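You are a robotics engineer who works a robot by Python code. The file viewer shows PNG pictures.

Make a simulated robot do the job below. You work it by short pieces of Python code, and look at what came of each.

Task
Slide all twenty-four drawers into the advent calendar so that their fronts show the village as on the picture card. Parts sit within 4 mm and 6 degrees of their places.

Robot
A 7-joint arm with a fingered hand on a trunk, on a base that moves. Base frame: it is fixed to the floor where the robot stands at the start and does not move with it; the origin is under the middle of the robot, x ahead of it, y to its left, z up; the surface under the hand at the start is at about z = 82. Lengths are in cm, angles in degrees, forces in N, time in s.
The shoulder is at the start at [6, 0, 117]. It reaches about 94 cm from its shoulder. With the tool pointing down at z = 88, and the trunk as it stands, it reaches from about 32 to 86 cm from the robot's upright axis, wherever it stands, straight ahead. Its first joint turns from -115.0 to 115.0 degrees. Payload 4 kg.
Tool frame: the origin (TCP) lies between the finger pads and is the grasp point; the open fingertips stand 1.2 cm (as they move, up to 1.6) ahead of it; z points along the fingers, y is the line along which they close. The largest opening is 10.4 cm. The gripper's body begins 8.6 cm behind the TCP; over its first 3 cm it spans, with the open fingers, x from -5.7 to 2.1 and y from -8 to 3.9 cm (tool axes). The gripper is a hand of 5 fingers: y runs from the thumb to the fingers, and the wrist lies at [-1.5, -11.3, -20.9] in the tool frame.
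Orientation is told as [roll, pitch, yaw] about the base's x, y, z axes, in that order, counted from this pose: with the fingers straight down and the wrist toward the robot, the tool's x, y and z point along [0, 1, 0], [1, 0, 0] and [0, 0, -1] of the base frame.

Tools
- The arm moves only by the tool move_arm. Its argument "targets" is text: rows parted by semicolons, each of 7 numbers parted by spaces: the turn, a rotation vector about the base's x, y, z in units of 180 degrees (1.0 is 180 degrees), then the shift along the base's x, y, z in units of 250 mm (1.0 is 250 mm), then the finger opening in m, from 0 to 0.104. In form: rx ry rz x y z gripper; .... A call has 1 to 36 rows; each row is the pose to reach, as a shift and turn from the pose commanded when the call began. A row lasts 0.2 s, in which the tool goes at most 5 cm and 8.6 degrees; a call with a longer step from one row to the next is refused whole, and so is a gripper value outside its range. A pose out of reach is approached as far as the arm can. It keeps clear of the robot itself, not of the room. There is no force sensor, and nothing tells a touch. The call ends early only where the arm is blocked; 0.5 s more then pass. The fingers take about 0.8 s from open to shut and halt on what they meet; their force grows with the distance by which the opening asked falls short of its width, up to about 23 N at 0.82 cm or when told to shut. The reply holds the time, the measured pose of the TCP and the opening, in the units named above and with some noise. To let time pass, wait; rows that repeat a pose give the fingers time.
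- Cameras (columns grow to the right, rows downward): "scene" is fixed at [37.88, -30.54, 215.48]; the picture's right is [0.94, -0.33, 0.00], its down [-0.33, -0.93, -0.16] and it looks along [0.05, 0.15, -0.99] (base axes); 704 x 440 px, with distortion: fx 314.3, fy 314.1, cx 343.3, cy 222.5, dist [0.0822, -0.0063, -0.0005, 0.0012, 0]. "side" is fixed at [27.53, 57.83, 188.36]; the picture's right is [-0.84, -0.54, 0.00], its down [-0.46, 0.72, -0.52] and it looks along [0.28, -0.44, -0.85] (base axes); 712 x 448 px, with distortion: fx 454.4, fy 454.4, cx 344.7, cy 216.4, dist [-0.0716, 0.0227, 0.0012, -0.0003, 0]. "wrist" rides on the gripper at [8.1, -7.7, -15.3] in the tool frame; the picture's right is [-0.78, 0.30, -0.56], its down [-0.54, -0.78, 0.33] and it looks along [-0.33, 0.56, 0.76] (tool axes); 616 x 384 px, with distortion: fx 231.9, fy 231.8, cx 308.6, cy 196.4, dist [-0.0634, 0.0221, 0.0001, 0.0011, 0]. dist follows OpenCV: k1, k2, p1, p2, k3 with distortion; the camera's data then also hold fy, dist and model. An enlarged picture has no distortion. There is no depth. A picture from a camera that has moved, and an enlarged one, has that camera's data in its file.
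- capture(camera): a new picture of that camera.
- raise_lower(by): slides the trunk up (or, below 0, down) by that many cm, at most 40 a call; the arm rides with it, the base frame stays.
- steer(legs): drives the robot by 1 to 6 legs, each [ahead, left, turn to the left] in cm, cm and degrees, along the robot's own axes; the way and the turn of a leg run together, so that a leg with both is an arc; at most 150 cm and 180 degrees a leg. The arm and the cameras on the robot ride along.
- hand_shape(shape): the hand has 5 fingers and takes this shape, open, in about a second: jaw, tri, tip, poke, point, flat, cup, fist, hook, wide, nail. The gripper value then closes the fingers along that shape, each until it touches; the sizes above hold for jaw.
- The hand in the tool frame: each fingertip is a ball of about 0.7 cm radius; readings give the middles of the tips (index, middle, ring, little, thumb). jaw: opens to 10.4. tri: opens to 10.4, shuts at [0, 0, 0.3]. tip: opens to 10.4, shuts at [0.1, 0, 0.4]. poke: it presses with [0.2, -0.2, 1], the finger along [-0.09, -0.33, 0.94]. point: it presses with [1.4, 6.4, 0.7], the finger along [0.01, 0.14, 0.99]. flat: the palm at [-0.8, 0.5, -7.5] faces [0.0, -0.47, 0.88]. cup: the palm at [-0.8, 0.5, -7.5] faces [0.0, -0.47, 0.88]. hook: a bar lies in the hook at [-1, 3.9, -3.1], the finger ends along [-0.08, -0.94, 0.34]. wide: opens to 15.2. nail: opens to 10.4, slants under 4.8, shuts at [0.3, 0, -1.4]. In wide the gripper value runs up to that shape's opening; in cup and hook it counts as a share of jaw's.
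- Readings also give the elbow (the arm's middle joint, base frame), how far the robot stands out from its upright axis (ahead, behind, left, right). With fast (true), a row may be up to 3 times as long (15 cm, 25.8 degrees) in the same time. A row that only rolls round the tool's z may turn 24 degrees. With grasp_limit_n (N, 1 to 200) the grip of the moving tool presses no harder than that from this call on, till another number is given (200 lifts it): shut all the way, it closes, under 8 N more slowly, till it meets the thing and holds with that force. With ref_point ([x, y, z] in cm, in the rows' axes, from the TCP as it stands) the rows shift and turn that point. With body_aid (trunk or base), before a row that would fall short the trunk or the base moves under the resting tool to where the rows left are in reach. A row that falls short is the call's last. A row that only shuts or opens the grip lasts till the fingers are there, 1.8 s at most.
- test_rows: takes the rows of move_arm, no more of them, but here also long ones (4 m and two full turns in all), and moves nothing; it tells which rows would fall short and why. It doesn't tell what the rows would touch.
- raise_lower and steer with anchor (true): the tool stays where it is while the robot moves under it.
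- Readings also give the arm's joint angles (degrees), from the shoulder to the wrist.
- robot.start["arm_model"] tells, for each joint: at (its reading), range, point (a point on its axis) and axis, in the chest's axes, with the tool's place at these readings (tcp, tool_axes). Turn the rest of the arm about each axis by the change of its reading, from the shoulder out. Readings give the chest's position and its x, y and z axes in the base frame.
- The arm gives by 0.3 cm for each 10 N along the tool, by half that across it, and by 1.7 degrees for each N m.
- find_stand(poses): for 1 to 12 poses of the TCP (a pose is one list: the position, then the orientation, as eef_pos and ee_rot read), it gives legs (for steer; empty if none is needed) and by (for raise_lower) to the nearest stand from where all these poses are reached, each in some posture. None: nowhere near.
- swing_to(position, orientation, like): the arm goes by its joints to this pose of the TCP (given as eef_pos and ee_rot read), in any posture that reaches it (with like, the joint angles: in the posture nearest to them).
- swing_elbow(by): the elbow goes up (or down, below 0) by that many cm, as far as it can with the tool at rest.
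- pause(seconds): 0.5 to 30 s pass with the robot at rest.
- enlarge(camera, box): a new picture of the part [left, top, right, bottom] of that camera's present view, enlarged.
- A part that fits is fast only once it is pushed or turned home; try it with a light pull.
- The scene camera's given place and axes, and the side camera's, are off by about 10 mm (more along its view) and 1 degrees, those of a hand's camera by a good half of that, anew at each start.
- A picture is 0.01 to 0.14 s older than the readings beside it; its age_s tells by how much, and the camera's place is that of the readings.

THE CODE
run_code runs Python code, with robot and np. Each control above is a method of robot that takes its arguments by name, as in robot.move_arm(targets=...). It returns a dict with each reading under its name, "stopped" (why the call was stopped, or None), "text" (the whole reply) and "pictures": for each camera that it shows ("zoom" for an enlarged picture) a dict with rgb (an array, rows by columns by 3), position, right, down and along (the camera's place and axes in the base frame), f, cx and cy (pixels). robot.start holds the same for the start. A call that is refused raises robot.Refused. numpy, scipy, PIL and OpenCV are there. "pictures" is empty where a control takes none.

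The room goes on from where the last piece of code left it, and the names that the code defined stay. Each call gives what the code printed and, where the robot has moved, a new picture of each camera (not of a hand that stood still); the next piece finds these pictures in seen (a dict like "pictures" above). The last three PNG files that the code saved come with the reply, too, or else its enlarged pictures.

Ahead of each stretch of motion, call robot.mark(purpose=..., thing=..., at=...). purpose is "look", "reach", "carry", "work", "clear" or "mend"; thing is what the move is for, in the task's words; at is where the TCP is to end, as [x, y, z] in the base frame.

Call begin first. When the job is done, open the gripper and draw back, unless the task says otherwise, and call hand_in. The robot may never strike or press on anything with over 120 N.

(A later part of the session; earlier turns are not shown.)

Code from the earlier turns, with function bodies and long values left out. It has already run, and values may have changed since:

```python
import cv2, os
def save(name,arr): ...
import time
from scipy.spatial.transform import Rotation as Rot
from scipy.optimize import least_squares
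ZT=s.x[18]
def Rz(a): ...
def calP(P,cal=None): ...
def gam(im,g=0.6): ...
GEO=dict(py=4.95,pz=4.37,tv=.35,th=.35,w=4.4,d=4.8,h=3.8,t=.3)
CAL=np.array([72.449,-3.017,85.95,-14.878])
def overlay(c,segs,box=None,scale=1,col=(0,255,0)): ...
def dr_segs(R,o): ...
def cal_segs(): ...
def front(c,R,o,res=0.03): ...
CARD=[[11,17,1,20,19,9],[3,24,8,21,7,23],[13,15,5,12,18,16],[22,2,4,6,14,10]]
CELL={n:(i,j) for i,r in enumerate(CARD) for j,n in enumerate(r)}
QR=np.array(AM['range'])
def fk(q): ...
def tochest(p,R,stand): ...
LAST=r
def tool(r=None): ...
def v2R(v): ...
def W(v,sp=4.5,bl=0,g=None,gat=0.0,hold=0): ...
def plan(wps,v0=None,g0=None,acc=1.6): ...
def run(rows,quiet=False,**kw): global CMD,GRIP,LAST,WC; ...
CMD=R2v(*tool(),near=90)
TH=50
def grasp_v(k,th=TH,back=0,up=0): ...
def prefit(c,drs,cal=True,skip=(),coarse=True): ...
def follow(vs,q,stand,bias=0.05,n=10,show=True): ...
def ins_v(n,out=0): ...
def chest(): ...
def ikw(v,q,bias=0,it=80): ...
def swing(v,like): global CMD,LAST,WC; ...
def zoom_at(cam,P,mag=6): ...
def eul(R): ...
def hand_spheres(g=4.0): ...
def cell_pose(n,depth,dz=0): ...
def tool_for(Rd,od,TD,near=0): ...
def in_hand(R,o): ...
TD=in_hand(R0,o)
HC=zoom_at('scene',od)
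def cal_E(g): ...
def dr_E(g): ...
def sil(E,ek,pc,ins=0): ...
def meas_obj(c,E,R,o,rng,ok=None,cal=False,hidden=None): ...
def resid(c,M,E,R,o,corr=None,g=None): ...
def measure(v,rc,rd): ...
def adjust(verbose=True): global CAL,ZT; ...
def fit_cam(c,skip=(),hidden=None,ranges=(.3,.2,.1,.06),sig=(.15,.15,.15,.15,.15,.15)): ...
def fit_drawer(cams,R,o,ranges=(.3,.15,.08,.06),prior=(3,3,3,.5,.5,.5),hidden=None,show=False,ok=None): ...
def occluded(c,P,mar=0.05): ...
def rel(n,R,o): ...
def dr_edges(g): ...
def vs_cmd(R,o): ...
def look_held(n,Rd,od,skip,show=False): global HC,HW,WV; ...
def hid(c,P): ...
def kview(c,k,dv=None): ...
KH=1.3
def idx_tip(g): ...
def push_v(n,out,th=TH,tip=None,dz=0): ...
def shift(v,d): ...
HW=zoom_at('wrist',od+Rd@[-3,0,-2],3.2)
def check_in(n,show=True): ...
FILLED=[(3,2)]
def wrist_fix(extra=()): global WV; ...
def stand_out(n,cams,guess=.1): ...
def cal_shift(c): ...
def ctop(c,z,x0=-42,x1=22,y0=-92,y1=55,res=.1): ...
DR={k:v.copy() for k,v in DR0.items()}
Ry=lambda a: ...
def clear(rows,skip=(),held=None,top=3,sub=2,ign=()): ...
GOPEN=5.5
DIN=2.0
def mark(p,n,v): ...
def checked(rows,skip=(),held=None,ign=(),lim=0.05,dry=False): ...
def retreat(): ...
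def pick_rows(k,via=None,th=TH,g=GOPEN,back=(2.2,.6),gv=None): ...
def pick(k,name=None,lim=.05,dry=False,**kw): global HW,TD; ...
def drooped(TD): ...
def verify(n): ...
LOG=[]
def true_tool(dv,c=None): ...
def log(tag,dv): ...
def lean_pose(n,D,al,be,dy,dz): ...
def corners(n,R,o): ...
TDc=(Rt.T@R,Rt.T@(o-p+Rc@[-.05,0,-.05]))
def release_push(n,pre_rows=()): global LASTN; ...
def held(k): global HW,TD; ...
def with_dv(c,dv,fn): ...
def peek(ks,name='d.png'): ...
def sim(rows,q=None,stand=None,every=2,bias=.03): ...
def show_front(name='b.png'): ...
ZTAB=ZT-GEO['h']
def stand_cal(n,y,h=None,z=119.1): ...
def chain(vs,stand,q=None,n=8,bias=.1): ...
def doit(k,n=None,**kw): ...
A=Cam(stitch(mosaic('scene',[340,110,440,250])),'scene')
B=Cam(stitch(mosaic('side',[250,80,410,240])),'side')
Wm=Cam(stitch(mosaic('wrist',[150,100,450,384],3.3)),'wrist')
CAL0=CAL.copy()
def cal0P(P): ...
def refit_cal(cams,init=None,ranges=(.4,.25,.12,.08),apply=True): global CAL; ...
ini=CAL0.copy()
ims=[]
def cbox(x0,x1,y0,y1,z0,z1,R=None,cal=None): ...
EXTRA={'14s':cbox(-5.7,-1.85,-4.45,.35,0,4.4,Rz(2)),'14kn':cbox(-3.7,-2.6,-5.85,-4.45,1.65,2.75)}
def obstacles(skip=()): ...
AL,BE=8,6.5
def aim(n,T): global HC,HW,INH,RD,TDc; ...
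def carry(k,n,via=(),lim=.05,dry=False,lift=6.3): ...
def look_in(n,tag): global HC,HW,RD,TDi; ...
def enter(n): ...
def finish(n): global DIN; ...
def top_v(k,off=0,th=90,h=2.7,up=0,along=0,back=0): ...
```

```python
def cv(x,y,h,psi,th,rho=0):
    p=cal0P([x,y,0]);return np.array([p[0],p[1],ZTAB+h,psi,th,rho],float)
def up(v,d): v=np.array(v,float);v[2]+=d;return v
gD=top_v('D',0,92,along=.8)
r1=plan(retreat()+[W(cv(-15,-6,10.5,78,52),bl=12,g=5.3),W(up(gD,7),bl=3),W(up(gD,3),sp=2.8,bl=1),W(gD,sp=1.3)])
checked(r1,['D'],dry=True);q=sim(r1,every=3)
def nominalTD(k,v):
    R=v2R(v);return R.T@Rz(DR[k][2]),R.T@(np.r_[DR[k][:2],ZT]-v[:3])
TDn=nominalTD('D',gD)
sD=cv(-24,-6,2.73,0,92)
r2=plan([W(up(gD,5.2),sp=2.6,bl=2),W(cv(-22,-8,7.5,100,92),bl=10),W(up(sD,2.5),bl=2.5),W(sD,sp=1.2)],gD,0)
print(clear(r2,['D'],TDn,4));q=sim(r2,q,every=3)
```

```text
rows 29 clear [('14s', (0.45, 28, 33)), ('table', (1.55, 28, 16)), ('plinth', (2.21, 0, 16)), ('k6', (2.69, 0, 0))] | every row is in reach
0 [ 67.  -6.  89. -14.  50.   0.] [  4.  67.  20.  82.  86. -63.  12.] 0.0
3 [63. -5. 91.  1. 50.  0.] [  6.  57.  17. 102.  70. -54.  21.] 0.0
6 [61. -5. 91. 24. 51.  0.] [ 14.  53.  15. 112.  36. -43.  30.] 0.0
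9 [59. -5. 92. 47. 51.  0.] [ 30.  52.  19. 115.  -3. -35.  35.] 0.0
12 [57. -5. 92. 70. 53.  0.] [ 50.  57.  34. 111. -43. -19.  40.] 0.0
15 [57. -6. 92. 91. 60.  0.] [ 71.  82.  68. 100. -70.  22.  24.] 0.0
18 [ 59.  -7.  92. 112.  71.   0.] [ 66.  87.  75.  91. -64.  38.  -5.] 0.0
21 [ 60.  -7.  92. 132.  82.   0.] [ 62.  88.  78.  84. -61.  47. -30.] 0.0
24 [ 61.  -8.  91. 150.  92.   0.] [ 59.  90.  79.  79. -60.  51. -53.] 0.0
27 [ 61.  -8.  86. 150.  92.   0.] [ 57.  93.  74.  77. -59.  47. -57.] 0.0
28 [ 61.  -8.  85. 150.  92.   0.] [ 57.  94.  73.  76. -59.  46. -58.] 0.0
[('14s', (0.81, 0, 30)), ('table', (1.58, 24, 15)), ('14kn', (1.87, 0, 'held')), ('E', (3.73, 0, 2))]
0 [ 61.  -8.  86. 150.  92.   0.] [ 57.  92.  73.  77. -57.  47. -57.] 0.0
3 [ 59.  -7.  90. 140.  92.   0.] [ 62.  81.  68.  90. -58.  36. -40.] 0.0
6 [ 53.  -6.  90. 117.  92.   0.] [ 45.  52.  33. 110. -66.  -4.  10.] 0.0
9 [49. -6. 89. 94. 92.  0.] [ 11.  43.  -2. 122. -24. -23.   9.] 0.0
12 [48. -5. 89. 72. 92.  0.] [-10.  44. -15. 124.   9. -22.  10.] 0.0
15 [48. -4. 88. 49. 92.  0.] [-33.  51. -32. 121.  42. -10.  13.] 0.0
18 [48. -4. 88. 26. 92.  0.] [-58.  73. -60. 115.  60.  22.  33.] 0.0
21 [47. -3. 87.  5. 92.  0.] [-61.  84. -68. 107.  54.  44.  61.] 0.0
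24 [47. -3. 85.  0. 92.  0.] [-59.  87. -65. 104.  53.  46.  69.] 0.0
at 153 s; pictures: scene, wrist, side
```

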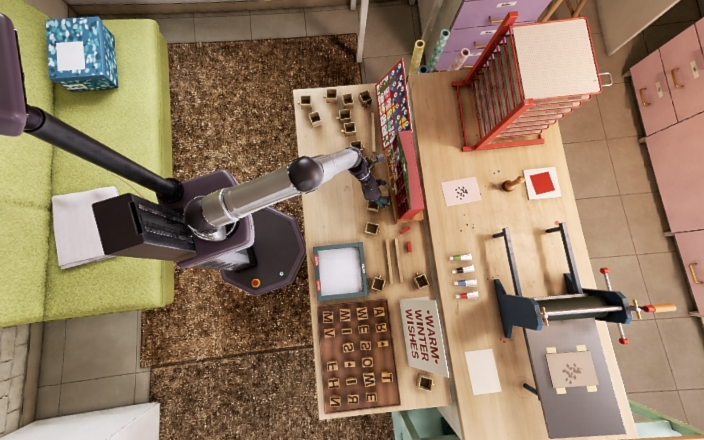

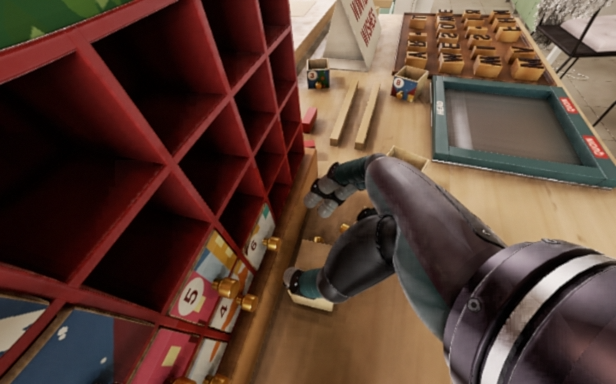

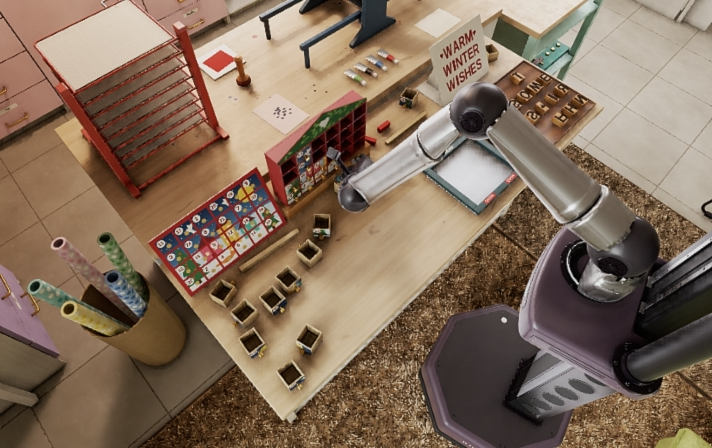

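```python
def ikW(p,R,q,w,it=12):
    q=np.array(q,float);Wi=1/np.array(w,float)
    for k in range(it):
        pp,RR,ps,ax=fk(q);e=np.r_[p-pp,Rot.from_matrix(R@RR.T).as_rotvec()*20]
        if np.linalg.norm(e)<.03: break
        J=np.r_[np.cross(ax,pp-ps).T,ax.T*20];n=np.linalg.norm(e)
        if n>3:e=e*3/n
        Wl=Wi.copy()
        for _ in range(2):
            dq=np.degrees((Wl[:,None]*J.T)@np.linalg.solve(J@(Wl[:,None]*J.T)+.05*np.eye(6),e))
            out=((q+dq<QR[:,0])&(dq<0))|((q+dq>QR[:,1])&(dq>0))
            if not out.any(): break
            Wl[out]=1e-6
        q=np.clip(q+dq,QR[:,0],QR[:,1])
    return q,np.linalg.norm(e),ps
def simw(vs,q,w,stand=(.09,0,0,119.2),sub=3):
    Q=[];E=[]
    for a,b in zip(vs[:-1],vs[1:]):
        for s_ in np.arange(1,sub+1)/sub:
            u=a+(b-a)*s_;q,e,ps=ikW(*tochest(u[:3],v2R(u),stand),q,w)
        Q.append(q);E.append(e)
    return np.array(Q),np.array(E)
lin=lambda *P:[P[0]]+[a+(b-a)*t for a,b in zip(P[:-1],P[1:]) for t in np.arange(1,9)/8]
A_=np.array
cases=[(lin(A_([43.35,-20.55,116.6,89.9,90,0]),A_([40,-11,102,28,82,0])),[34,4.4,-6.8,111.9,37.8,40.4,-64.8],[-9.4,11.7,-17.1,137.9,-84.5,22.4,136.3]),
(lin(A_([72.1,7.9,92.6,-14,50,0]),A_([67,8,92.6,-12,50,0]),A_([48.3,-15.5,91.5,103,50,0]),A_([47.9,-13.9,84.4,103,50,0])),[-15,69,14,63,106,-70,0],[52,68,14,90,-124,-49,87]),
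(lin(A_([47.9,-13.9,84.4,103,50,0]),A_([48,-13.7,90.5,103,50,0]),A_([64.5,1,94,-18,42,0]),A_([67.75,.66,93.7,-18.6,42.2,0])),[52,68,14,90,-124,-49,87],[-2,66,25,80,87,-75,20]),
(lin(A_([69.7,-1.6,88.3,-14,50,0]),A_([65,-.5,90.3,-14,50,0]),A_([49.3,-2,91.5,-92,50,0]),A_([49.3,-3.8,84.5,-92,50,0])),[-11,68,5,74,103,-57,8],[-3,77,14,65,146,-92,44])]
for w in([1]*7,[2,2,2,2,1,1,1],[4,4,4,4,1,1,1],[8,8,8,8,1,1,1],[20,20,20,20,1,1,1],[1,8,8,1,1,1,1],[1,20,1,1,1,1,1],[1,1,10,1,1,1,1]):
    print(w,[ (simw(vs,A_(q0,float),w)[0][-1]-q1)[[0,2,4]].round().tolist() for vs,q0,q1 in cases])
```

```text
[1, 1, 1, 1, 1, 1, 1] [[-1.0, -2.0, 2.0], [-2.0, -4.0, 3.0], [2.0, 3.0, -2.0], [-2.0, -5.0, 4.0]]
[2, 2, 2, 2, 1, 1, 1] [[13.0, 14.0, -0.0], [-11.0, -16.0, 14.0], [5.0, 10.0, -7.0], [-4.0, -7.0, 6.0]]
[4, 4, 4, 4, 1, 1, 1] [[20.0, 21.0, -1.0], [-17.0, -23.0, 20.0], [8.0, 13.0, -10.0], [-5.0, -8.0, 7.0]]
[8, 8, 8, 8, 1, 1, 1] [[23.0, 24.0, -1.0], [-20.0, -27.0, 23.0], [9.0, 16.0, -11.0], [-5.0, -9.0, 8.0]]
[20, 20, 20, 20, 1, 1, 1] [[25.0, 26.0, -1.0], [-21.0, -29.0, 25.0], [10.0, 17.0, -13.0], [-5.0, -10.0, 9.0]]
[1, 8, 8, 1, 1, 1, 1] [[8.0, 8.0, 0.0], [-0.0, -1.0, 0.0], [-5.0, -6.0, 5.0], [-4.0, -8.0, 7.0]]
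[1, 20, 1, 1, 1, 1, 1] [[1.0, 1.0, 1.0], [4.0, 5.0, -6.0], [-1.0, -1.0, 1.0], [-5.0, -10.0, 9.0]]
[1, 1, 10, 1, 1, 1, 1] [[8.0, 8.0, 0.0], [0.0, -1.0, -0.0], [-5.0, -7.0, 6.0], [-4.0, -8.0, 7.0]]
at 153 s; pictures: none, as the robot has not moved
```

```python
def cur_stand():
    x,y,h=LAST['robot x, y, heading'];return [x,y,h,LAST['chest position'][2]+1.1]
def sim(rows,q=None,stand=None,every=3,v0=None):
    q=np.array(LAST['joint angles'],float) if q is None else q
    vs=[rows[0][0] if v0 is None else v0]+[r[0] for r in rows];Q,E=simw(vs,q,[1]*7,stand or cur_stand())
    if every:
        for i in range(len(Q)):
            if i%every==0 or i==len(Q)-1: print('   ',i,vs[i+1].round(0),Q[i].round(),'%.1f'%E[i])
    else: print('    end',Q[-1].round(),'max err %.1f'%E.max(),'max step',abs(np.diff(np.r_[[q],Q],axis=0)).max().round(),'margin',np.minimum(Q-QR[:,0],QR[:,1]-Q).min(0).round())
    return Q[-1]
def side_from(s,TDn,th=TH):
    "drawer pose after the set-down at s, and the side grasp for it"
    R=v2R(s);Rd=R@TDn[0];o=R@TDn[1]+s[:3];psi=np.degrees(np.arctan2(Rd[1,0],Rd[0,0]));DR['tmp']=np.r_[o[:2],psi];g=grasp_v('tmp',th);return DR.pop('tmp'),g
q1=sim(r1,every=0)
for (x,y,psi) in((-24,-6,0),(-28,-8,30),(-24,-8,55),(-22,-8,75),(-20,-9,95)):
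    sD=cv(x,y,2.73,psi,92);print(x,y,psi)
    r2=plan([W(up(gD,5.2),sp=2.6,bl=2),W(up(sD,3.5),bl=3),W(sD,sp=1.2)],gD,0);q=sim(r2,q1,every=0)
    d,g=side_from(sD,TDn);r3=plan([W(g)],sD,5.5);q=sim(r3,q,every=0)
    r4=plan([W(up(g,6.3),bl=2),W(ins_v(18,4)-[0,0,0,6,8,0],bl=3),W(ins_v(18,1)-[0,0,0,6,8,0])],g,0);q=sim(r4,q,every=0)
```

```text
end [ 58.  98.  78.  76. -65.  50. -55.] max err 0.0 max step 14.0 margin [ 43.  57.  66.  37.  78.  52. 117.]
-24 -6 0
    end [  40.   93.   71.  104. -111.  107.  155.] max err 0.0 max step 23.0 margin [50. 59. 67. 37. 34.  7. 17.]
    end [  55.  114.   65.  125. -164.  115.  172.] max err 1.7 max step 15.0 margin [57. 41. 77. 27.  0.  0.  0.]
    end [  38.  104.   86.   87. -157.  107.  169.] max err 1.4 max step 9.0 margin [55. 42. 61. 22.  0.  0.  0.]
-28 -8 30
    end [  51.   94.   67.  123. -131.  101.  136.] max err 0.0 max step 25.0 margin [47. 59. 67. 27. 29. 13. 36.]
    end [  63.   85.   47.  137. -164.   79.  172.] max err 3.0 max step 15.0 margin [48. 59. 81. 15.  0. 15.  0.]
    end [  37.  102.   84.   87. -155.  107.  170.] max err 3.0 max step 10.0 margin [44. 52. 63. 10.  0.  5.  0.]
-24 -8 55
    end [  57.   89.   64.  123. -140.   82.  112.] max err 0.0 max step 24.0 margin [47. 59. 67. 28. 24. 33. 60.]
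    end [ 102.  112.   59.  127. -164.   38.  103.] max err 0.0 max step 13.0 margin [10. 43. 83. 24.  0. 35. 53.]
    end [  38.  104.   87.   87. -158.  108.  168.] max err 3.0 max step 72.0 margin [10.  1. 42. 19.  0.  5.  3.]
-22 -8 75
    end [  64.   88.   64.  121. -143.   64.   92.] max err 0.0 max step 23.0 margin [46. 59. 67. 29. 21. 50. 80.]
    end [  88.   93.   57.  114. -135.   10.   85.] max err 0.0 max step 10.0 margin [24. 61. 83. 30. 19. 53. 80.]
    end [  38.  106.   88.   87. -160.  108.  167.] max err 0.0 max step 26.0 margin [20. 40. 59. 28.  0.  5.  4.]
-20 -9 95
    end [  69.   86.   63.  117. -138.   44.   67.] max err 0.0 max step 25.0 margin [ 43.  59.  67.  34.  26.  63. 105.]
    end [ 86. 104.  70.  96. -60.  33.  -6.] max err 0.0 max step 33.0 margin [ 26.  51.  77.  36.  28.  74. 106.]
    end [ 14.  64.  31.  87.  75. -73.  19.] max err 0.0 max step 17.0 margin [ 26.  53.  75.  34.  89.  42. 135.]
at 153 s; pictures: none, as the robot has not moved
```

```python
def coarse(wps,v0):
    "cheap stand-in for plan(): rounded polyline"
    V=[np.array(v0,float)]+[w['v'] for w in wps];out=[V[0]]
    pts=[V[0]]
    for i in range(1,len(V)-1):
        La=max(np.linalg.norm((V[i]-V[i-1])[:3]),.575*np.linalg.norm((V[i]-V[i-1])[3:]));Lb=max(np.linalg.norm((V[i+1]-V[i])[:3]),.575*np.linalg.norm((V[i+1]-V[i])[3:]))
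        a=V[i]+(V[i-1]-V[i])*min(wps[i-1]['bl']/max(La,1e-6),.5);c=V[i]+(V[i+1]-V[i])*min(wps[i-1]['bl']/max(Lb,1e-6),.5)
        pts+=[a,.25*a+.5*V[i]+.25*c,c]
    pts.append(V[-1])
    for a,b in zip(pts[:-1],pts[1:]):
        n=int(max(np.linalg.norm((b-a)[:3])/4,np.linalg.norm((b-a)[3:])/7))+1;out+=[a+(b-a)*t for t in np.arange(1,n+1)/n]
    return out
def evalp(legs,q,stand):
    tot=0;err=0;mar=1e9;ends=[];step=0;n=0
    for wps,v0 in legs:
        vs=coarse(wps,v0);Q,E=simw(vs,q,[1]*7,stand,sub=1);d=np.diff(np.r_[[q],Q],axis=0);q=Q[-1];n+=len(vs)
        tot+=np.linalg.norm(d*[1.5,1.5,1.2,1.2,.7,.7,.5],axis=1).sum();err=max(err,E.max());mar=min(mar,np.minimum(Q-QR[:,0],QR[:,1]-Q).min());step=max(step,abs(d).max());ends.append(q.round())
    return tot,err,mar,step,ends
rng=np.random.default_rng(0);res_=[];t0=time.time();qn=np.array(LAST['joint angles'],float);st=cur_stand()
insv=ins_v(18,4)-[0,0,0,6,8,0]
while time.time()-t0<100:
    p=dict(x1=rng.uniform(-28,-14),y1=rng.uniform(-14,2),ps1=rng.uniform(70,120),th1=rng.uniform(40,90),x=rng.uniform(-31,-16),y=rng.uniform(-14,6),psi=rng.uniform(-14,95))
    sD=cv(p['x'],p['y'],2.73,p['psi'],92);d,g=side_from(sD,TDn)
    legs=[(retreat()+[W(cv(p['x1'],p['y1'],10.5,p['ps1'],p['th1']),bl=12),W(up(gD,7),bl=3),W(gD)],CMD),([W(up(gD,5.2),bl=2),W(up(sD,3.5),bl=3),W(sD)],gD),([W(g)],sD),([W(up(g,6.3),bl=2),W(insv)],g)]
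    r=evalp(legs,qn,st)
    if r[1]<.3 and r[2]>8 and r[4][-1][5]<0: res_.append((r,p))
res_.sort(key=lambda t:t[0][0]);print(len(res_))
for r,p in res_[:6]: print(np.round(r[:4]),{k:round(v) for k,v in p.items()},r[4])
```

```text
254
[555.   0.  33.  12.] {'x1': -15, 'y1': -1, 'ps1': 77, 'th1': 86, 'x': -25, 'y': 4, 'psi': -5} [array([ 45.,  75.,  42.,  76.,  -6.,  34., -88.]), array([-13.,  60.,  13.,  92., 130., -63., -26.]), array([-42.,  63.,  -7., 113.,  98., -47.,  48.]), array([-20.,  58., -16.,  93., 104., -44.,  23.])]
[580.   0.  11.   9.] {'x1': -16, 'y1': -6, 'ps1': 87, 'th1': 90, 'x': -26, 'y': -10, 'psi': 82} [array([ 47.,  76.,  46.,  76., -13.,  34., -83.]), array([ 42.,  57.,  30., 129.,  18., -40., -43.]), array([ 90.,  86.,  50., 114., -18.,   4., -35.]), array([  37.,   90.,   72.,   93.,   40., -104.,    4.])]
[580.   0.  12.  15.] {'x1': -16, 'y1': -1, 'ps1': 82, 'th1': 84, 'x': -30, 'y': -7, 'psi': 2} [array([ 48.,  77.,  47.,  76., -16.,  35., -81.]), array([ -1.,  53.,  14., 116., 108., -51., -16.]), array([-17.,  67.,   5., 135.,  57., -67.,  74.]), array([ -7.,  57.,   2.,  93.,  92., -55.,  25.])]
[581.   0.  23.  13.] {'x1': -22, 'y1': 1, 'ps1': 72, 'th1': 88, 'x': -30, 'y': 1, 'psi': 0} [array([ 46.,  76.,  45.,  76., -10.,  34., -85.]), array([ -9.,  57.,  18., 105., 120., -59., -18.]), array([-35.,  63.,   3., 124.,  81., -56.,  63.]), array([-13.,  57.,  -6.,  93.,  97., -50.,  25.])]
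[584.   0.  14.   9.] {'x1': -15, 'y1': 0, 'ps1': 95, 'th1': 84, 'x': -24, 'y': -11, 'psi': 80} [array([ 48.,  77.,  48.,  76., -17.,  35., -81.]), array([ 38.,  55.,  25., 126.,  17., -36., -38.]), array([ 89.,  86.,  51., 112., -22.,   4., -29.]), array([  35.,   86.,   67.,   93.,   45., -101.,    8.])]
[592.   0.  12.  17.] {'x1': -16, 'y1': 2, 'ps1': 83, 'th1': 79, 'x': -25, 'y': -13, 'psi': 17} [array([ 48.,  78.,  49.,  76., -19.,  35., -80.]), array([  1.,  52.,   3., 116.,  93., -38., -23.]), array([ 15.,  67.,   4., 134.,  19., -74.,  58.]), array([  1.,  58.,  13.,  93.,  85., -62.,  25.])]
at 153 s; pictures: none, as the robot has not moved
```

```python
r1=plan(retreat()+[W(cv(-15,-2,10.5,77,84),bl=12,g=5.3),W(up(gD,7),bl=3),W(up(gD,3),sp=2.8,bl=1),W(gD,sp=1.3)])
checked(r1,['D']);q1=sim(r1,every=0)
robot.mark(purpose='reach',thing='drawer that faces the calendar',at=[float(x) for x in gD[:3]])
run(r1+[(gD,0.)],grasp_limit_n=10);held('D');show_front()
HS=zoom_at('side',cal0P([-4,-2,-3]));save('c.png',HS.rgb)
```

```text
rows 28 clear [('14s', (0.45, 27, 33)), ('table', (1.55, 27, 16)), ('plinth', (2.25, 0, 16)), ('k6', (2.72, 0, 0))] | every row is in reach
    end [ 46.  75.  43.  76.  -8.  34. -86.] max err 0.0 max step 7.0 margin [ 65.  62. 102.  42.  78.  52.  86.]
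t 161.4 rows 29 pose [ 61.32  -8.04  84.55 150.1   91.8    0.  ] err [-0.14 -0.11 -0.06 -0.22 -0.2   0.  ] grip 3.86 q [ 45  73  41  77  -3  34 -89]
held [0.6 0.6 0.4] [ 0.11  0.16 -0.03] TD [-0.89 -0.02 -1.17] wrist:13/0.19 sd [0.2  0.17 0.24 0.03 0.01 0.04] [[0.86, 2.58, 0.44], [-0.8, 2.56, 0.39]] [0.06, -2.79, 0.32]
at 161 s; pictures: scene, wrist, side, a.png, b.png, c.png
```

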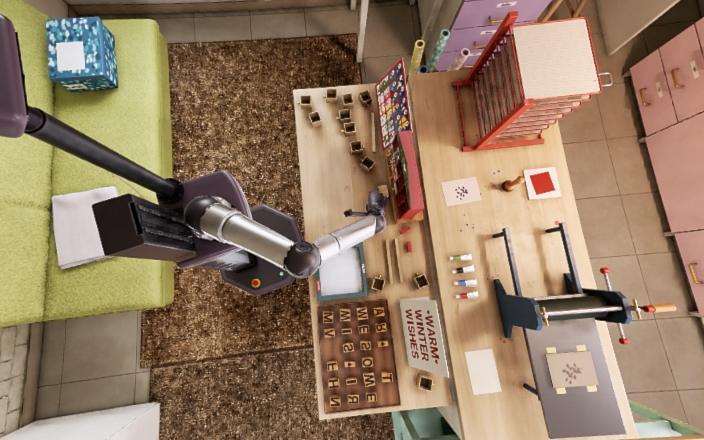

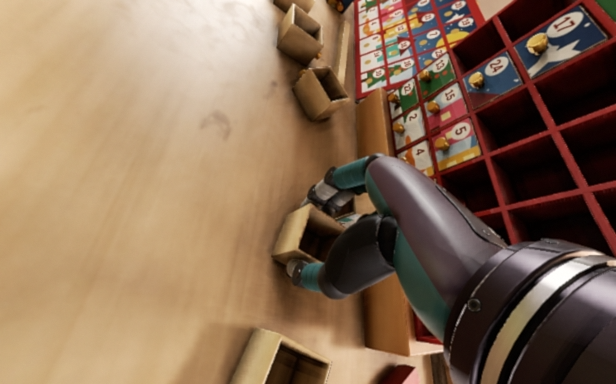

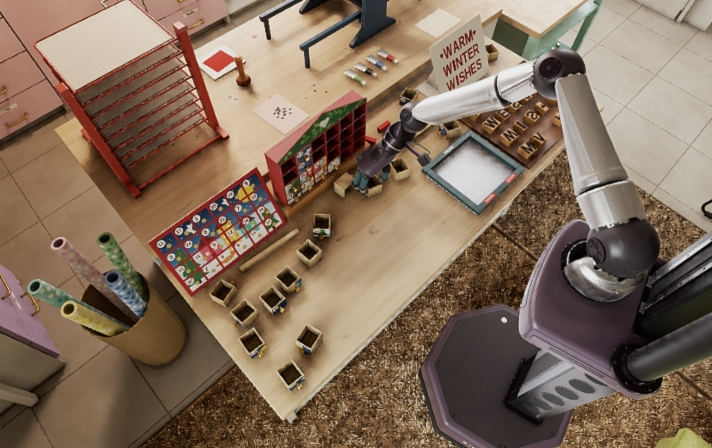

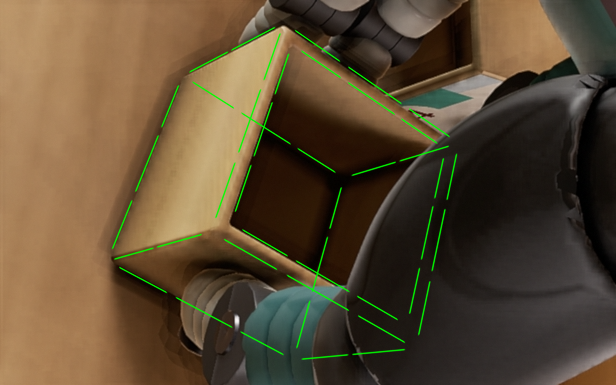

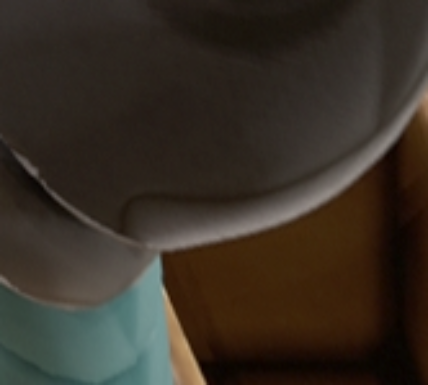

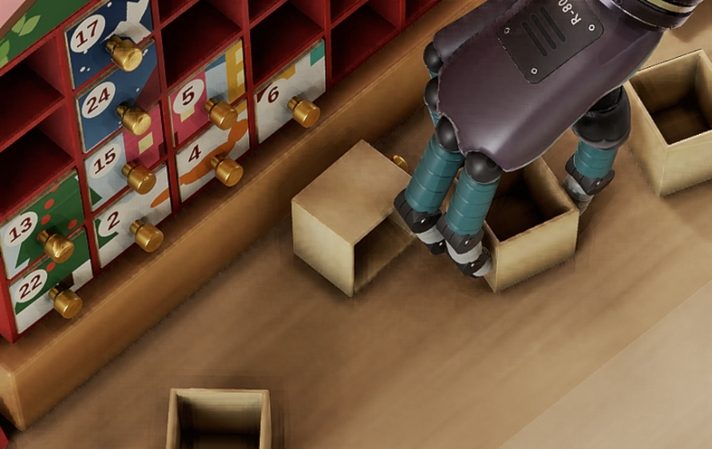

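```python
def set_and_regrip(k,sD,name,via=(),lift=5.2,lim=.05,dry=False):
    "carry the top-held drawer to sD, set it down, open, pitch to the side grip and shut"
    p,Rt=tool();hz=(v2R(CMD)@TD[1])[2]
    sD=np.array(sD,float);sD[2]=ZT-hz+.02
    r2=plan([W(up(CMD,lift),sp=2.6,bl=2)]+list(via)+[W(up(sD,3.5),bl=3),W(sD,sp=1.1)]);checked(r2,[k],TD,lim=lim,dry=dry);q=sim(r2,every=0)
    d,g=side_from(sD,TD);old=DR[k];DR[k]=d
    r3=plan([W(g,sp=3.5)],sD,GOPEN);print('regrip',clear(r3,[k]));q=sim(r3,q,every=0)
    if dry: DR[k]=old;return q
    robot.mark(purpose='carry',thing=name,at=[float(x) for x in sD[:3]]);run(r2+[(sD,GOPEN)])
    R0,o0=Rz(d[2]),np.r_[d[:2],ZT];cams=[(zoom_at('wrist',o0-[0,0,1.5],4),None)]
    R,o,info=fit_drawer(cams,R0,o0,ranges=(.4,.2,.1,.06));print('set down',eul(R0.T@R).round(1),((o-o0)@R0).round(2),info)
    if abs(eul(R0.T@R)[:2]).max()>3 or abs(o-o0).max()>.7: raise RuntimeError('odd set-down')
    DR[k]=np.r_[o[:2],d[2]+eul(R0.T@R)[2]];g=grasp_v(k)
    robot.mark(purpose='reach',thing=name,at=[float(x) for x in g[:3]]);run(plan([W(g,sp=3.5)])+[(g,0.)],grasp_limit_n=10);held(k);show_front()
q=set_and_regrip('D',cv(-25,4,0,-5,92),'drawer',dry=True)
if q[5]<0 and q[4]>0: set_and_regrip('D',cv(-25,4,0,-5,92),'drawer that faces the calendar')
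```

```text
rows 26 clear [('14s', (0.81, 0, 30)), ('table', (1.48, 25, 15)), ('14kn', (1.81, 0, 'held')), ('plinth', (3.69, 0, 'held'))] | every row is in reach
    end [ -8.  61.  20.  92. 124. -66. -23.] max err 0.0 max step 10.0 margin [ 67.  65. 105.  40.  39.  48.  83.]
regrip [('table', (0.85, 8, 29)), ('23', (12.41, 0, 6)), ('10', (12.87, 0, 5))]
    end [-32.  62.   4. 114.  90. -56.  50.] max err 0.0 max step 11.0 margin [ 80.  76. 128.  38.  41.  51. 122.]
rows 26 clear [('14s', (0.81, 0, 30)), ('table', (1.48, 25, 15)), ('14kn', (1.81, 0, 'held')), ('plinth', (3.69, 0, 'held'))] | every row is in reach
    end [ -8.  61.  20.  92. 124. -66. -23.] max err 0.0 max step 10.0 margin [ 67.  65. 105.  40.  39.  48.  83.]
regrip [('table', (0.85, 8, 29)), ('23', (12.41, 0, 6)), ('10', (12.87, 0, 5))]
    end [-32.  62.   4. 114.  90. -56.  50.] max err 0.0 max step 11.0 margin [ 80.  76. 128.  38.  41.  51. 122.]
t 168.7 rows 27 pose [49.02  6.82 84.55 -4.8  92.1  -0.2 ] err [ 0.14  0.08  0.01  0.2   0.1  -0.2 ] grip 5.52 q [-12  60  15  93 128 -63 -26]
set down [ 0.1 -0.3 -0.9] [ 0.12  0.12 -0.01] wrist:13/0.42 sd [0.24 0.18 0.28 0.03 0.03 0.06]
t 172.1 rows 10 pose [46.75  7.2  84.3  -5.1  50.1  -0.1 ] err [ 0.07  0.11 -0.06  0.19  0.1  -0.1 ] grip 3.87 q [-39  62  -3 114  96 -50  49]
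held [ 0.1  0.5 -0.7] [ 0.05  0.2  -0.04] TD [ 2.06 -0.05 -0.11] wrist:17/0.23 sd [0.17 0.19 0.18 0.01 0.01 0.02] [[0.85, 2.63, 0.37], [-0.92, 2.56, 0.44]] [0.01, -2.83, 0.28]
at 172 s; pictures: scene, wrist, side, a.png, b.png
```

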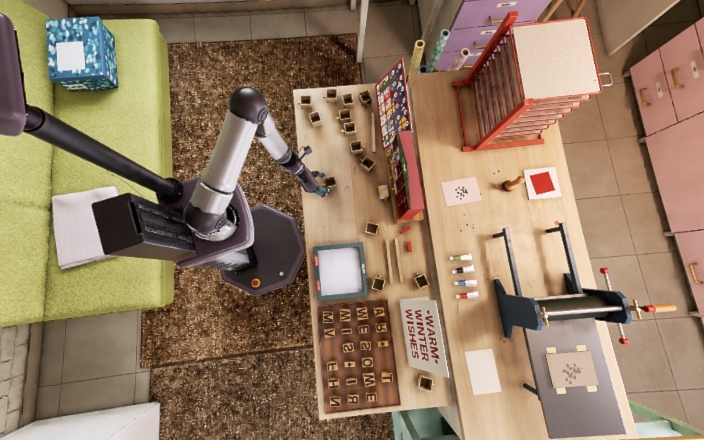

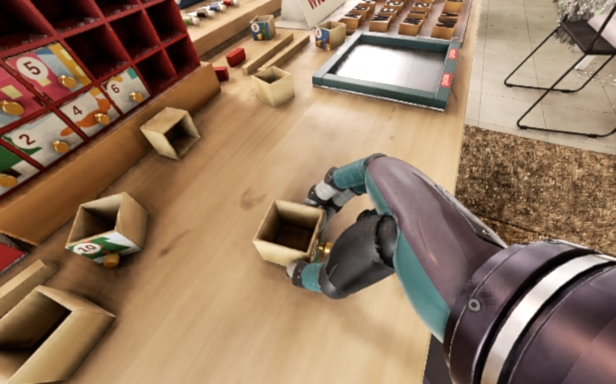

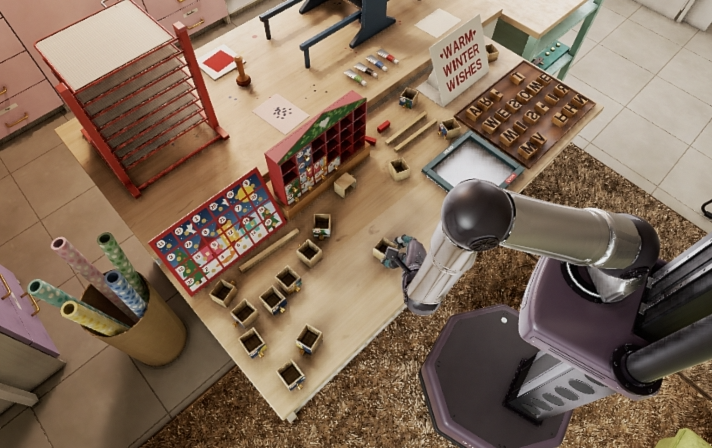

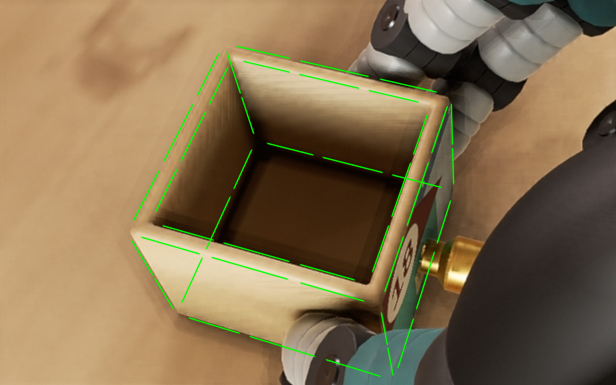

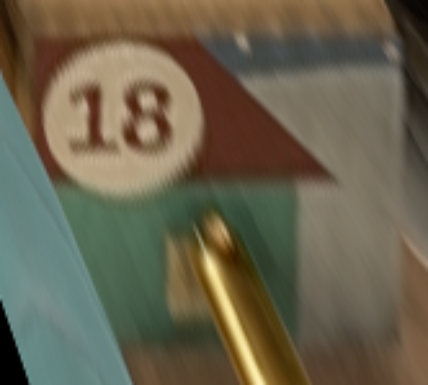

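```python
Rc=Rz(CAL0[3]+2);R14=Rc@np.array([[0,1,0],[0,0,-1],[-1,0,0.]]).T;o14=cal0P([-5.7,-2.1,0]);o14[2]=ZTAB+2.2
cs=[zoom_at('scene',o14),zoom_at('side',o14)]
R14,o14,info=fit_drawer([(c,None) for c in cs],R14,o14,ranges=(.3,.2,.1,.06));print(info,(Rz(CAL0[3]).T@R14).round(3),(o14-CAL0[:3])@Rz(CAL0[3]),o14[2]-ZTAB)
save('c.png',np.hstack([overlay(c,dr_segs(R14,o14))[:440] for c in cs]))
refit_cal([zoom_at('scene',calP([0,0,8]),4),zoom_at('side',calP([0,0,8]),4)],ranges=(.12,.08))
carry('D',18);enter(18)
```

```text
scene:22/0.45 side:22/0.75 sd [0.4  0.23 0.21 0.01 0.01 0.02] [[-0.052  0.017 -0.998]
 [ 0.999 -0.008 -0.052]
 [-0.009 -1.    -0.017]] [-5.706 -2.297 -2.833] 2.1855227858889776
calendar [ 72.849  -3.463  86.929 -12.275] vs start [ 0.74 -0.02] 1.9 116 0.27
rows 11 clear [('cal', (0.61, 10, 'held')), ('table', (2.07, 0, 28)), ('k6', (3.58, 10, 'held')), ('plinth', (4.77, 10, 'held'))] | every row is in reach
t 174.8 rows 11 pose [ 66.65  -9.46  93.66 -18.    41.2   -0.5 ] err [ 0.21 -0.12 -0.05 -0.09 -0.08 -0.13] grip 3.86 q [-16  60 -11  89 101 -47  23]
cam [-0.01  0.07  0.03  0.11  0.01  0.02] n 32 med 0.30 sd [0.07 0.08 0.07 0.03 0.03 0.01]
18 pre true-cmd [ 0.18 -0.03 -0.03 -0.02 -0.02 -0.11] read-cmd [ 0.23 -0.08 -0.05 -0.09 -0.08 -0.13]
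wrist [-0.95 -0.05  0.2  -0.27 -8.25 -6.28] wrist:18/0.24 sd [0.17 0.16 0.15 0.01 0.01 0.02] slip [-0.1 -0.2  0.2] [-0.03  0.08  0.05]
both  [-0.94 -0.07  0.16 -0.23 -8.27 -6.29] wrist:18/0.42 scene:10/0.80 sd [0.18 0.18 0.16 0.01 0.01 0.02] lead corner [-0.42  0.16  0.2 ]
18 in true-cmd [-0.03 -0.04  0.04 -0.14  0.05  0.16] read-cmd [-0.02  0.01  0.04 -0.12 -0.04  0.16]
in [ 0.76  0.02 -0.09 -0.04 -1.21 -1.1 ] wrist:10/0.21 scene:11/0.40 sd [0.32 0.2  0.24 0.01 0.01 0.02] slip [-0.3  0.2  0. ] [ 0.02 -0.02 -0.02] [[0.84, 0.02, -0.06], [0.75, 0.06, -0.06], [0.76, 0.01, 0.13], [0.67, 0.07, 0.13]] calendar [-0.   -0.01 -0.  ]
at 177 s; pictures: scene, wrist, side, c.png, a.png, b.png
```

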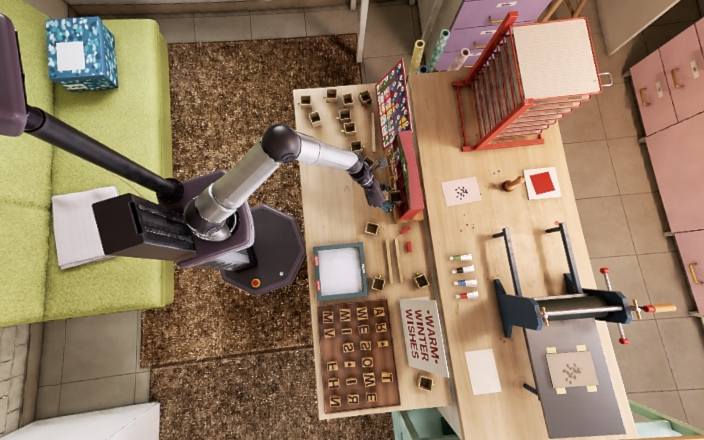

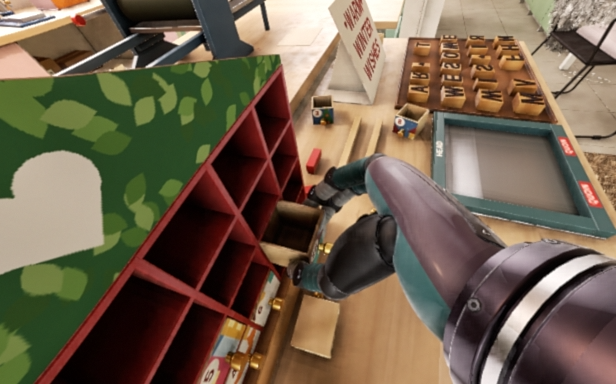

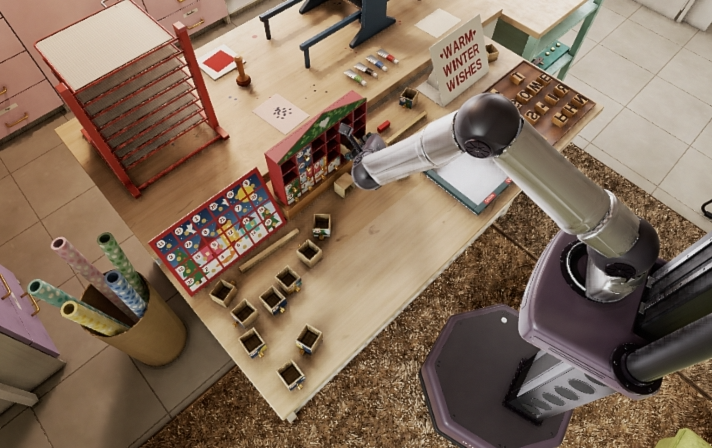

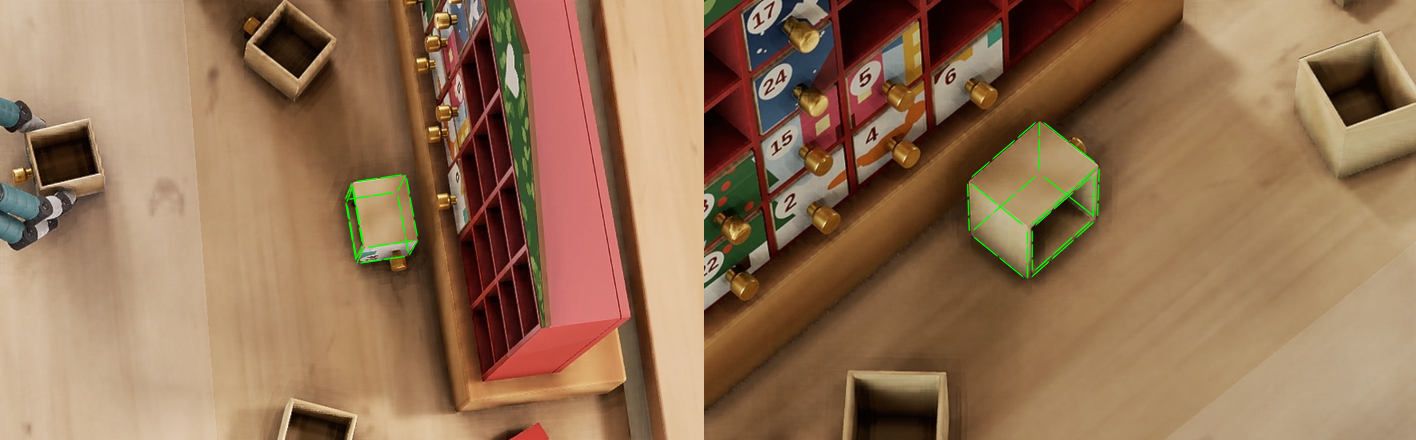

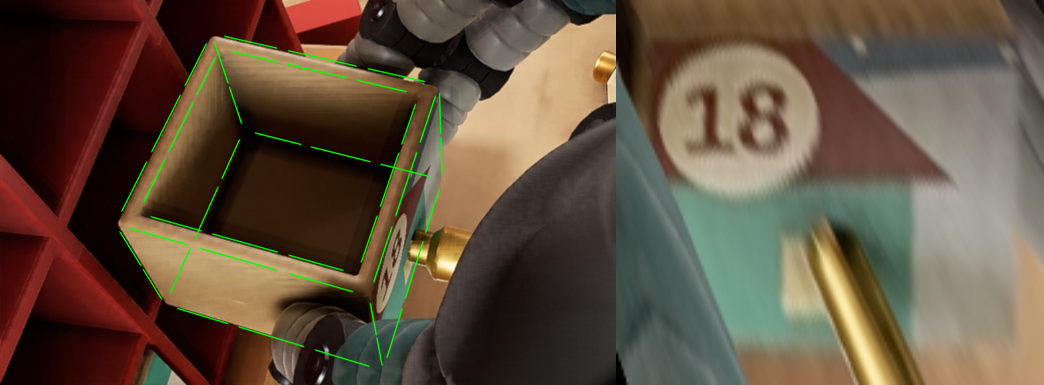

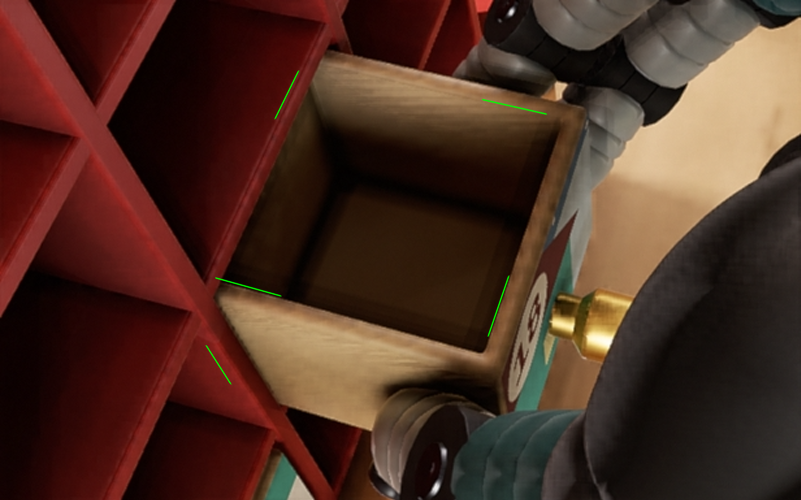

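```python
PUSH=-.3;finish(18)
psi14=np.degrees(np.arctan2(R14[1,0],R14[0,0]));ph=psi14-90
R14=Rz(ph)@np.array([[0,1,0],[0,0,-1],[-1,0,0.]]).T;o14[2]=ZTAB+2.2
EXTRA={'14s':(o14+R14@[0,0,-1.9],R14,np.array([2.4,2.2,1.9])),'14kn':(o14+R14@[-3.1,0,-2.5],R14,np.array([.7,.55,.55]))}
print(ph)
for th in(40,45,50):
  for dx,h in((.85,3.3),(.95,3.3),(.85,3.45)):
    g=np.r_[o14+Rz(ph)@[dx,0,h-2.2],ph,th,0];R=v2R(g)
    tips=(np.array([[.9,3,.4],[-.9,3,.42],[0,-3.1,.28]])@R.T+g[:3]-o14)@Rz(ph)+[0,0,2.2]
    print(th,dx,h,tips[:,[0,2]].round(2).tolist(),clear([(g,6.0),(g,4.3)],['14s'],top=3))
```

```text
DIN 1.92
t 181.0 rows 10 pose [ 69.27  -6.83  92.61 -12.4   50.1    0.1 ] err [-0.06 -0.15 -0.07 -0.13  0.1   0.1 ] grip 5.58 q [-12  60  -6  82 107 -46   4]
stands out 18 [('wrist', -0.03, 5), ('scene', -0.04, 5), ('side', -0.03, 4)] calendar [-0.   -0.01 -0.01]
-11.185808810711592
40 0.85 3.3 [[1.73, 3.73], [0.59, 2.34], [1.06, 3.12]] [('14kn', (0.29, 1, 16)), ('table', (1.63, 0, 29)), ('plinth', (2.1, 0, 16))]
40 0.95 3.3 [[1.83, 3.73], [0.69, 2.34], [1.16, 3.12]] [('14kn', (0.27, 1, 16)), ('table', (1.63, 0, 29)), ('plinth', (2.0, 0, 16))]
40 0.85 3.45 [[1.73, 3.88], [0.59, 2.49], [1.06, 3.27]] [('14kn', (0.43, 0, 16)), ('table', (1.78, 0, 29)), ('plinth', (2.1, 0, 16))]
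45 0.85 3.3 [[1.77, 3.65], [0.51, 2.37], [1.05, 3.1]] [('14kn', (0.2, 0, 16)), ('table', (1.66, 0, 29)), ('plinth', (2.07, 1, 16))]
45 0.95 3.3 [[1.87, 3.65], [0.61, 2.37], [1.15, 3.1]] [('14kn', (0.19, 1, 16)), ('table', (1.66, 0, 29)), ('plinth', (1.97, 1, 16))]
45 0.85 3.45 [[1.77, 3.8], [0.51, 2.52], [1.05, 3.25]] [('14kn', (0.35, 1, 16)), ('table', (1.81, 0, 29)), ('plinth', (2.07, 1, 16))]
50 0.85 3.3 [[1.8, 3.57], [0.43, 2.4], [1.03, 3.09]] [('14kn', (0.12, 1, 16)), ('table', (1.7, 1, 29)), ('plinth', (2.04, 1, 16))]
50 0.95 3.3 [[1.9, 3.57], [0.53, 2.4], [1.13, 3.09]] [('14kn', (0.1, 0, 16)), ('table', (1.7, 1, 29)), ('plinth', (1.94, 1, 16))]
50 0.85 3.45 [[1.8, 3.72], [0.43, 2.55], [1.03, 3.24]] [('14kn', (0.26, 0, 16)), ('table', (1.85, 1, 29)), ('plinth', (2.04, 1, 16))]
at 181 s; pictures: scene, wrist, side, c.png
```

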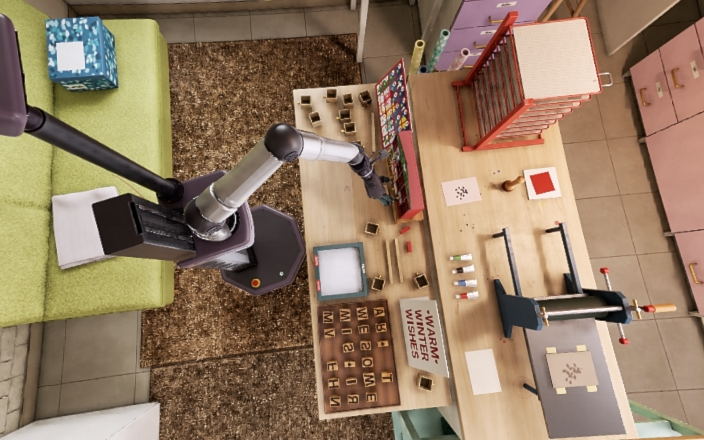

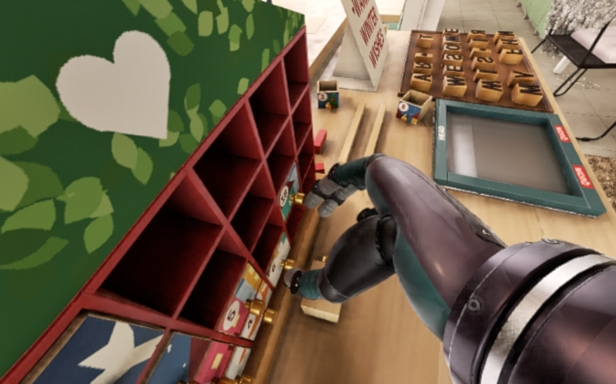

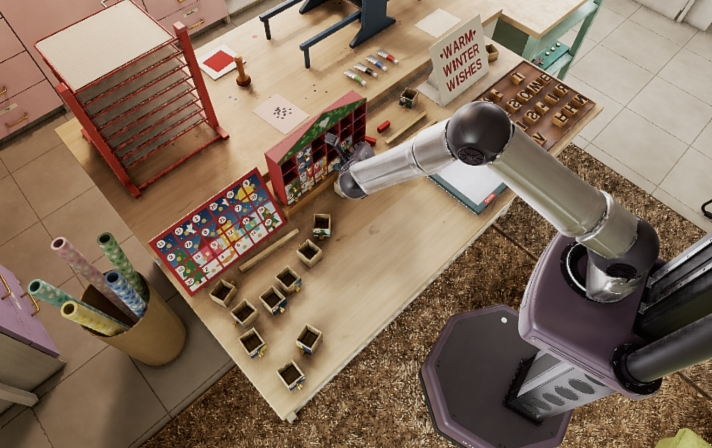

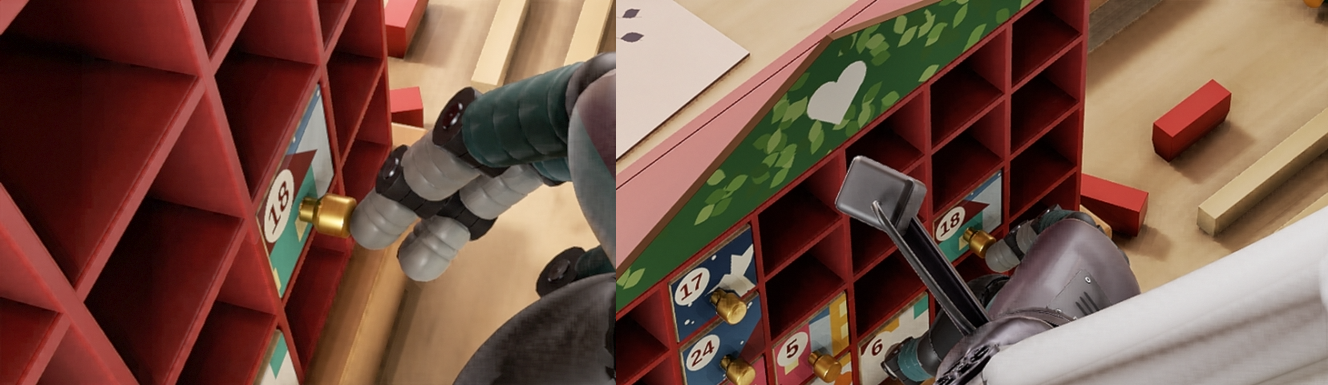

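```python
g14=np.r_[o14+Rz(ph)@[.85,0,3.35-2.2],ph,38,0];R=v2R(g14);TD14=(R.T@R14,R.T@(o14-g14[:3]))
def set14(x,y,psi,T=None):
    T=T or TD14;s=cv(x,y,0,psi,128);s[2]=ZT-(v2R(s)@T[1])[2]+.02;return s
ra=retreat()+[W(np.r_[g14[:3]+Rz(ph)@[-3,0,4],g14[3:]],bl=2.5,g=6.0),W(np.r_[g14[:3]+Rz(ph)@[-1,0,1.6],g14[3:]],sp=2.5,bl=1),W(g14,sp=1.2)]
rows=plan(ra);checked(rows[1:],['14s'],dry=True,ign=['k18']);qa=sim(rows,every=0)
res_=[];t0=time.time();insv=ins_v(14,4)-[0,0,0,6,8,0]
while time.time()-t0<60:
    p=dict(x=rng.uniform(-31,-21),y=rng.uniform(-14,8),psi=rng.uniform(-110,15))
    s=set14(**p);d,g=side_from(s,TD14)
    lift=np.r_[g14[:3]+Rz(ph)@[-3,0,3],g14[3:]]
    legs=[([W(lift,bl=2),W(up(s,4),bl=3),W(s)],g14),([W(up(s,5),bl=2),W(up(g,6),bl=3),W(g)],s),([W(up(g,6.3),bl=2),W(insv)],g)]
    r=evalp(legs,qa,st)
    if r[1]<.3 and r[2]>6 and r[4][-1][5]<0: res_.append((r,p))
res_.sort(key=lambda t:t[0][0]);print(len(res_))
for r,p in res_[:6]: print(np.round(r[:4]),{k:round(v) for k,v in p.items()},r[4])
```

```text
rows 6 clear [('14kn', (0.37, 5, 16)), ('table', (1.67, 5, 29)), ('plinth', (2.07, 5, 16)), ('cal', (4.15, 5, 16))] | every row is in reach
    end [-22.  73. -13.  85.  92. -45.  39.] max err 0.0 max step 17.0 margin [ 88.  76. 134.  58.  58.  69. 132.]
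188
[470.   0.   6.  17.] {'x': -29, 'y': 5, 'psi': -33} [array([  1.,  76.,  23.,  65., 157., -95., -45.]), array([ -0.,  66.,   3., 133.,  -3., -71.,  49.]), array([ -3.,  63.,   6.,  91.,  86., -58.,  30.])]
[479.   0.   6.  18.] {'x': -23, 'y': 4, 'psi': -37} [array([   2.,   81.,   22.,   51.,  157., -103.,  -47.]), array([  5.,  64.,   6., 127.,  -1., -63.,  47.]), array([ -2.,  63.,   8.,  91.,  85., -59.,  30.])]
[480.   0.   6.  18.] {'x': -26, 'y': 0, 'psi': -38} [array([  6.,  76.,  21.,  62., 157., -97., -47.]), array([  9.,  65.,   3., 132.,  -6., -69.,  48.]), array([ -2.,  64.,   9.,  91.,  85., -59.,  29.])]
[481.   0.   9.  18.] {'x': -26, 'y': 6, 'psi': -28} [array([  -3.,   79.,   22.,   56.,  154., -101.,  -49.]), array([  7.,  65.,   8., 128.,  -9., -63.,  43.]), array([ -0.,  64.,  11.,  91.,  83., -61.,  29.])]
[484.   0.   7.  17.] {'x': -29, 'y': 0, 'psi': -35} [array([  6.,  73.,  21.,  72., 156., -92., -46.]), array([  8.,  68.,   1., 135., -10., -75.,  48.]), array([ -2.,  64.,   9.,  91.,  85., -59.,  29.])]
[484.   0.   9.  18.] {'x': -25, 'y': 7, 'psi': -28} [array([  -4.,   81.,   22.,   51.,  154., -103.,  -50.]), array([  6.,  64.,   9., 126.,  -7., -61.,  43.]), array([ -0.,  64.,  11.,  91.,  83., -61.,  29.])]
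at 181 s; pictures: scene, wrist, side
```

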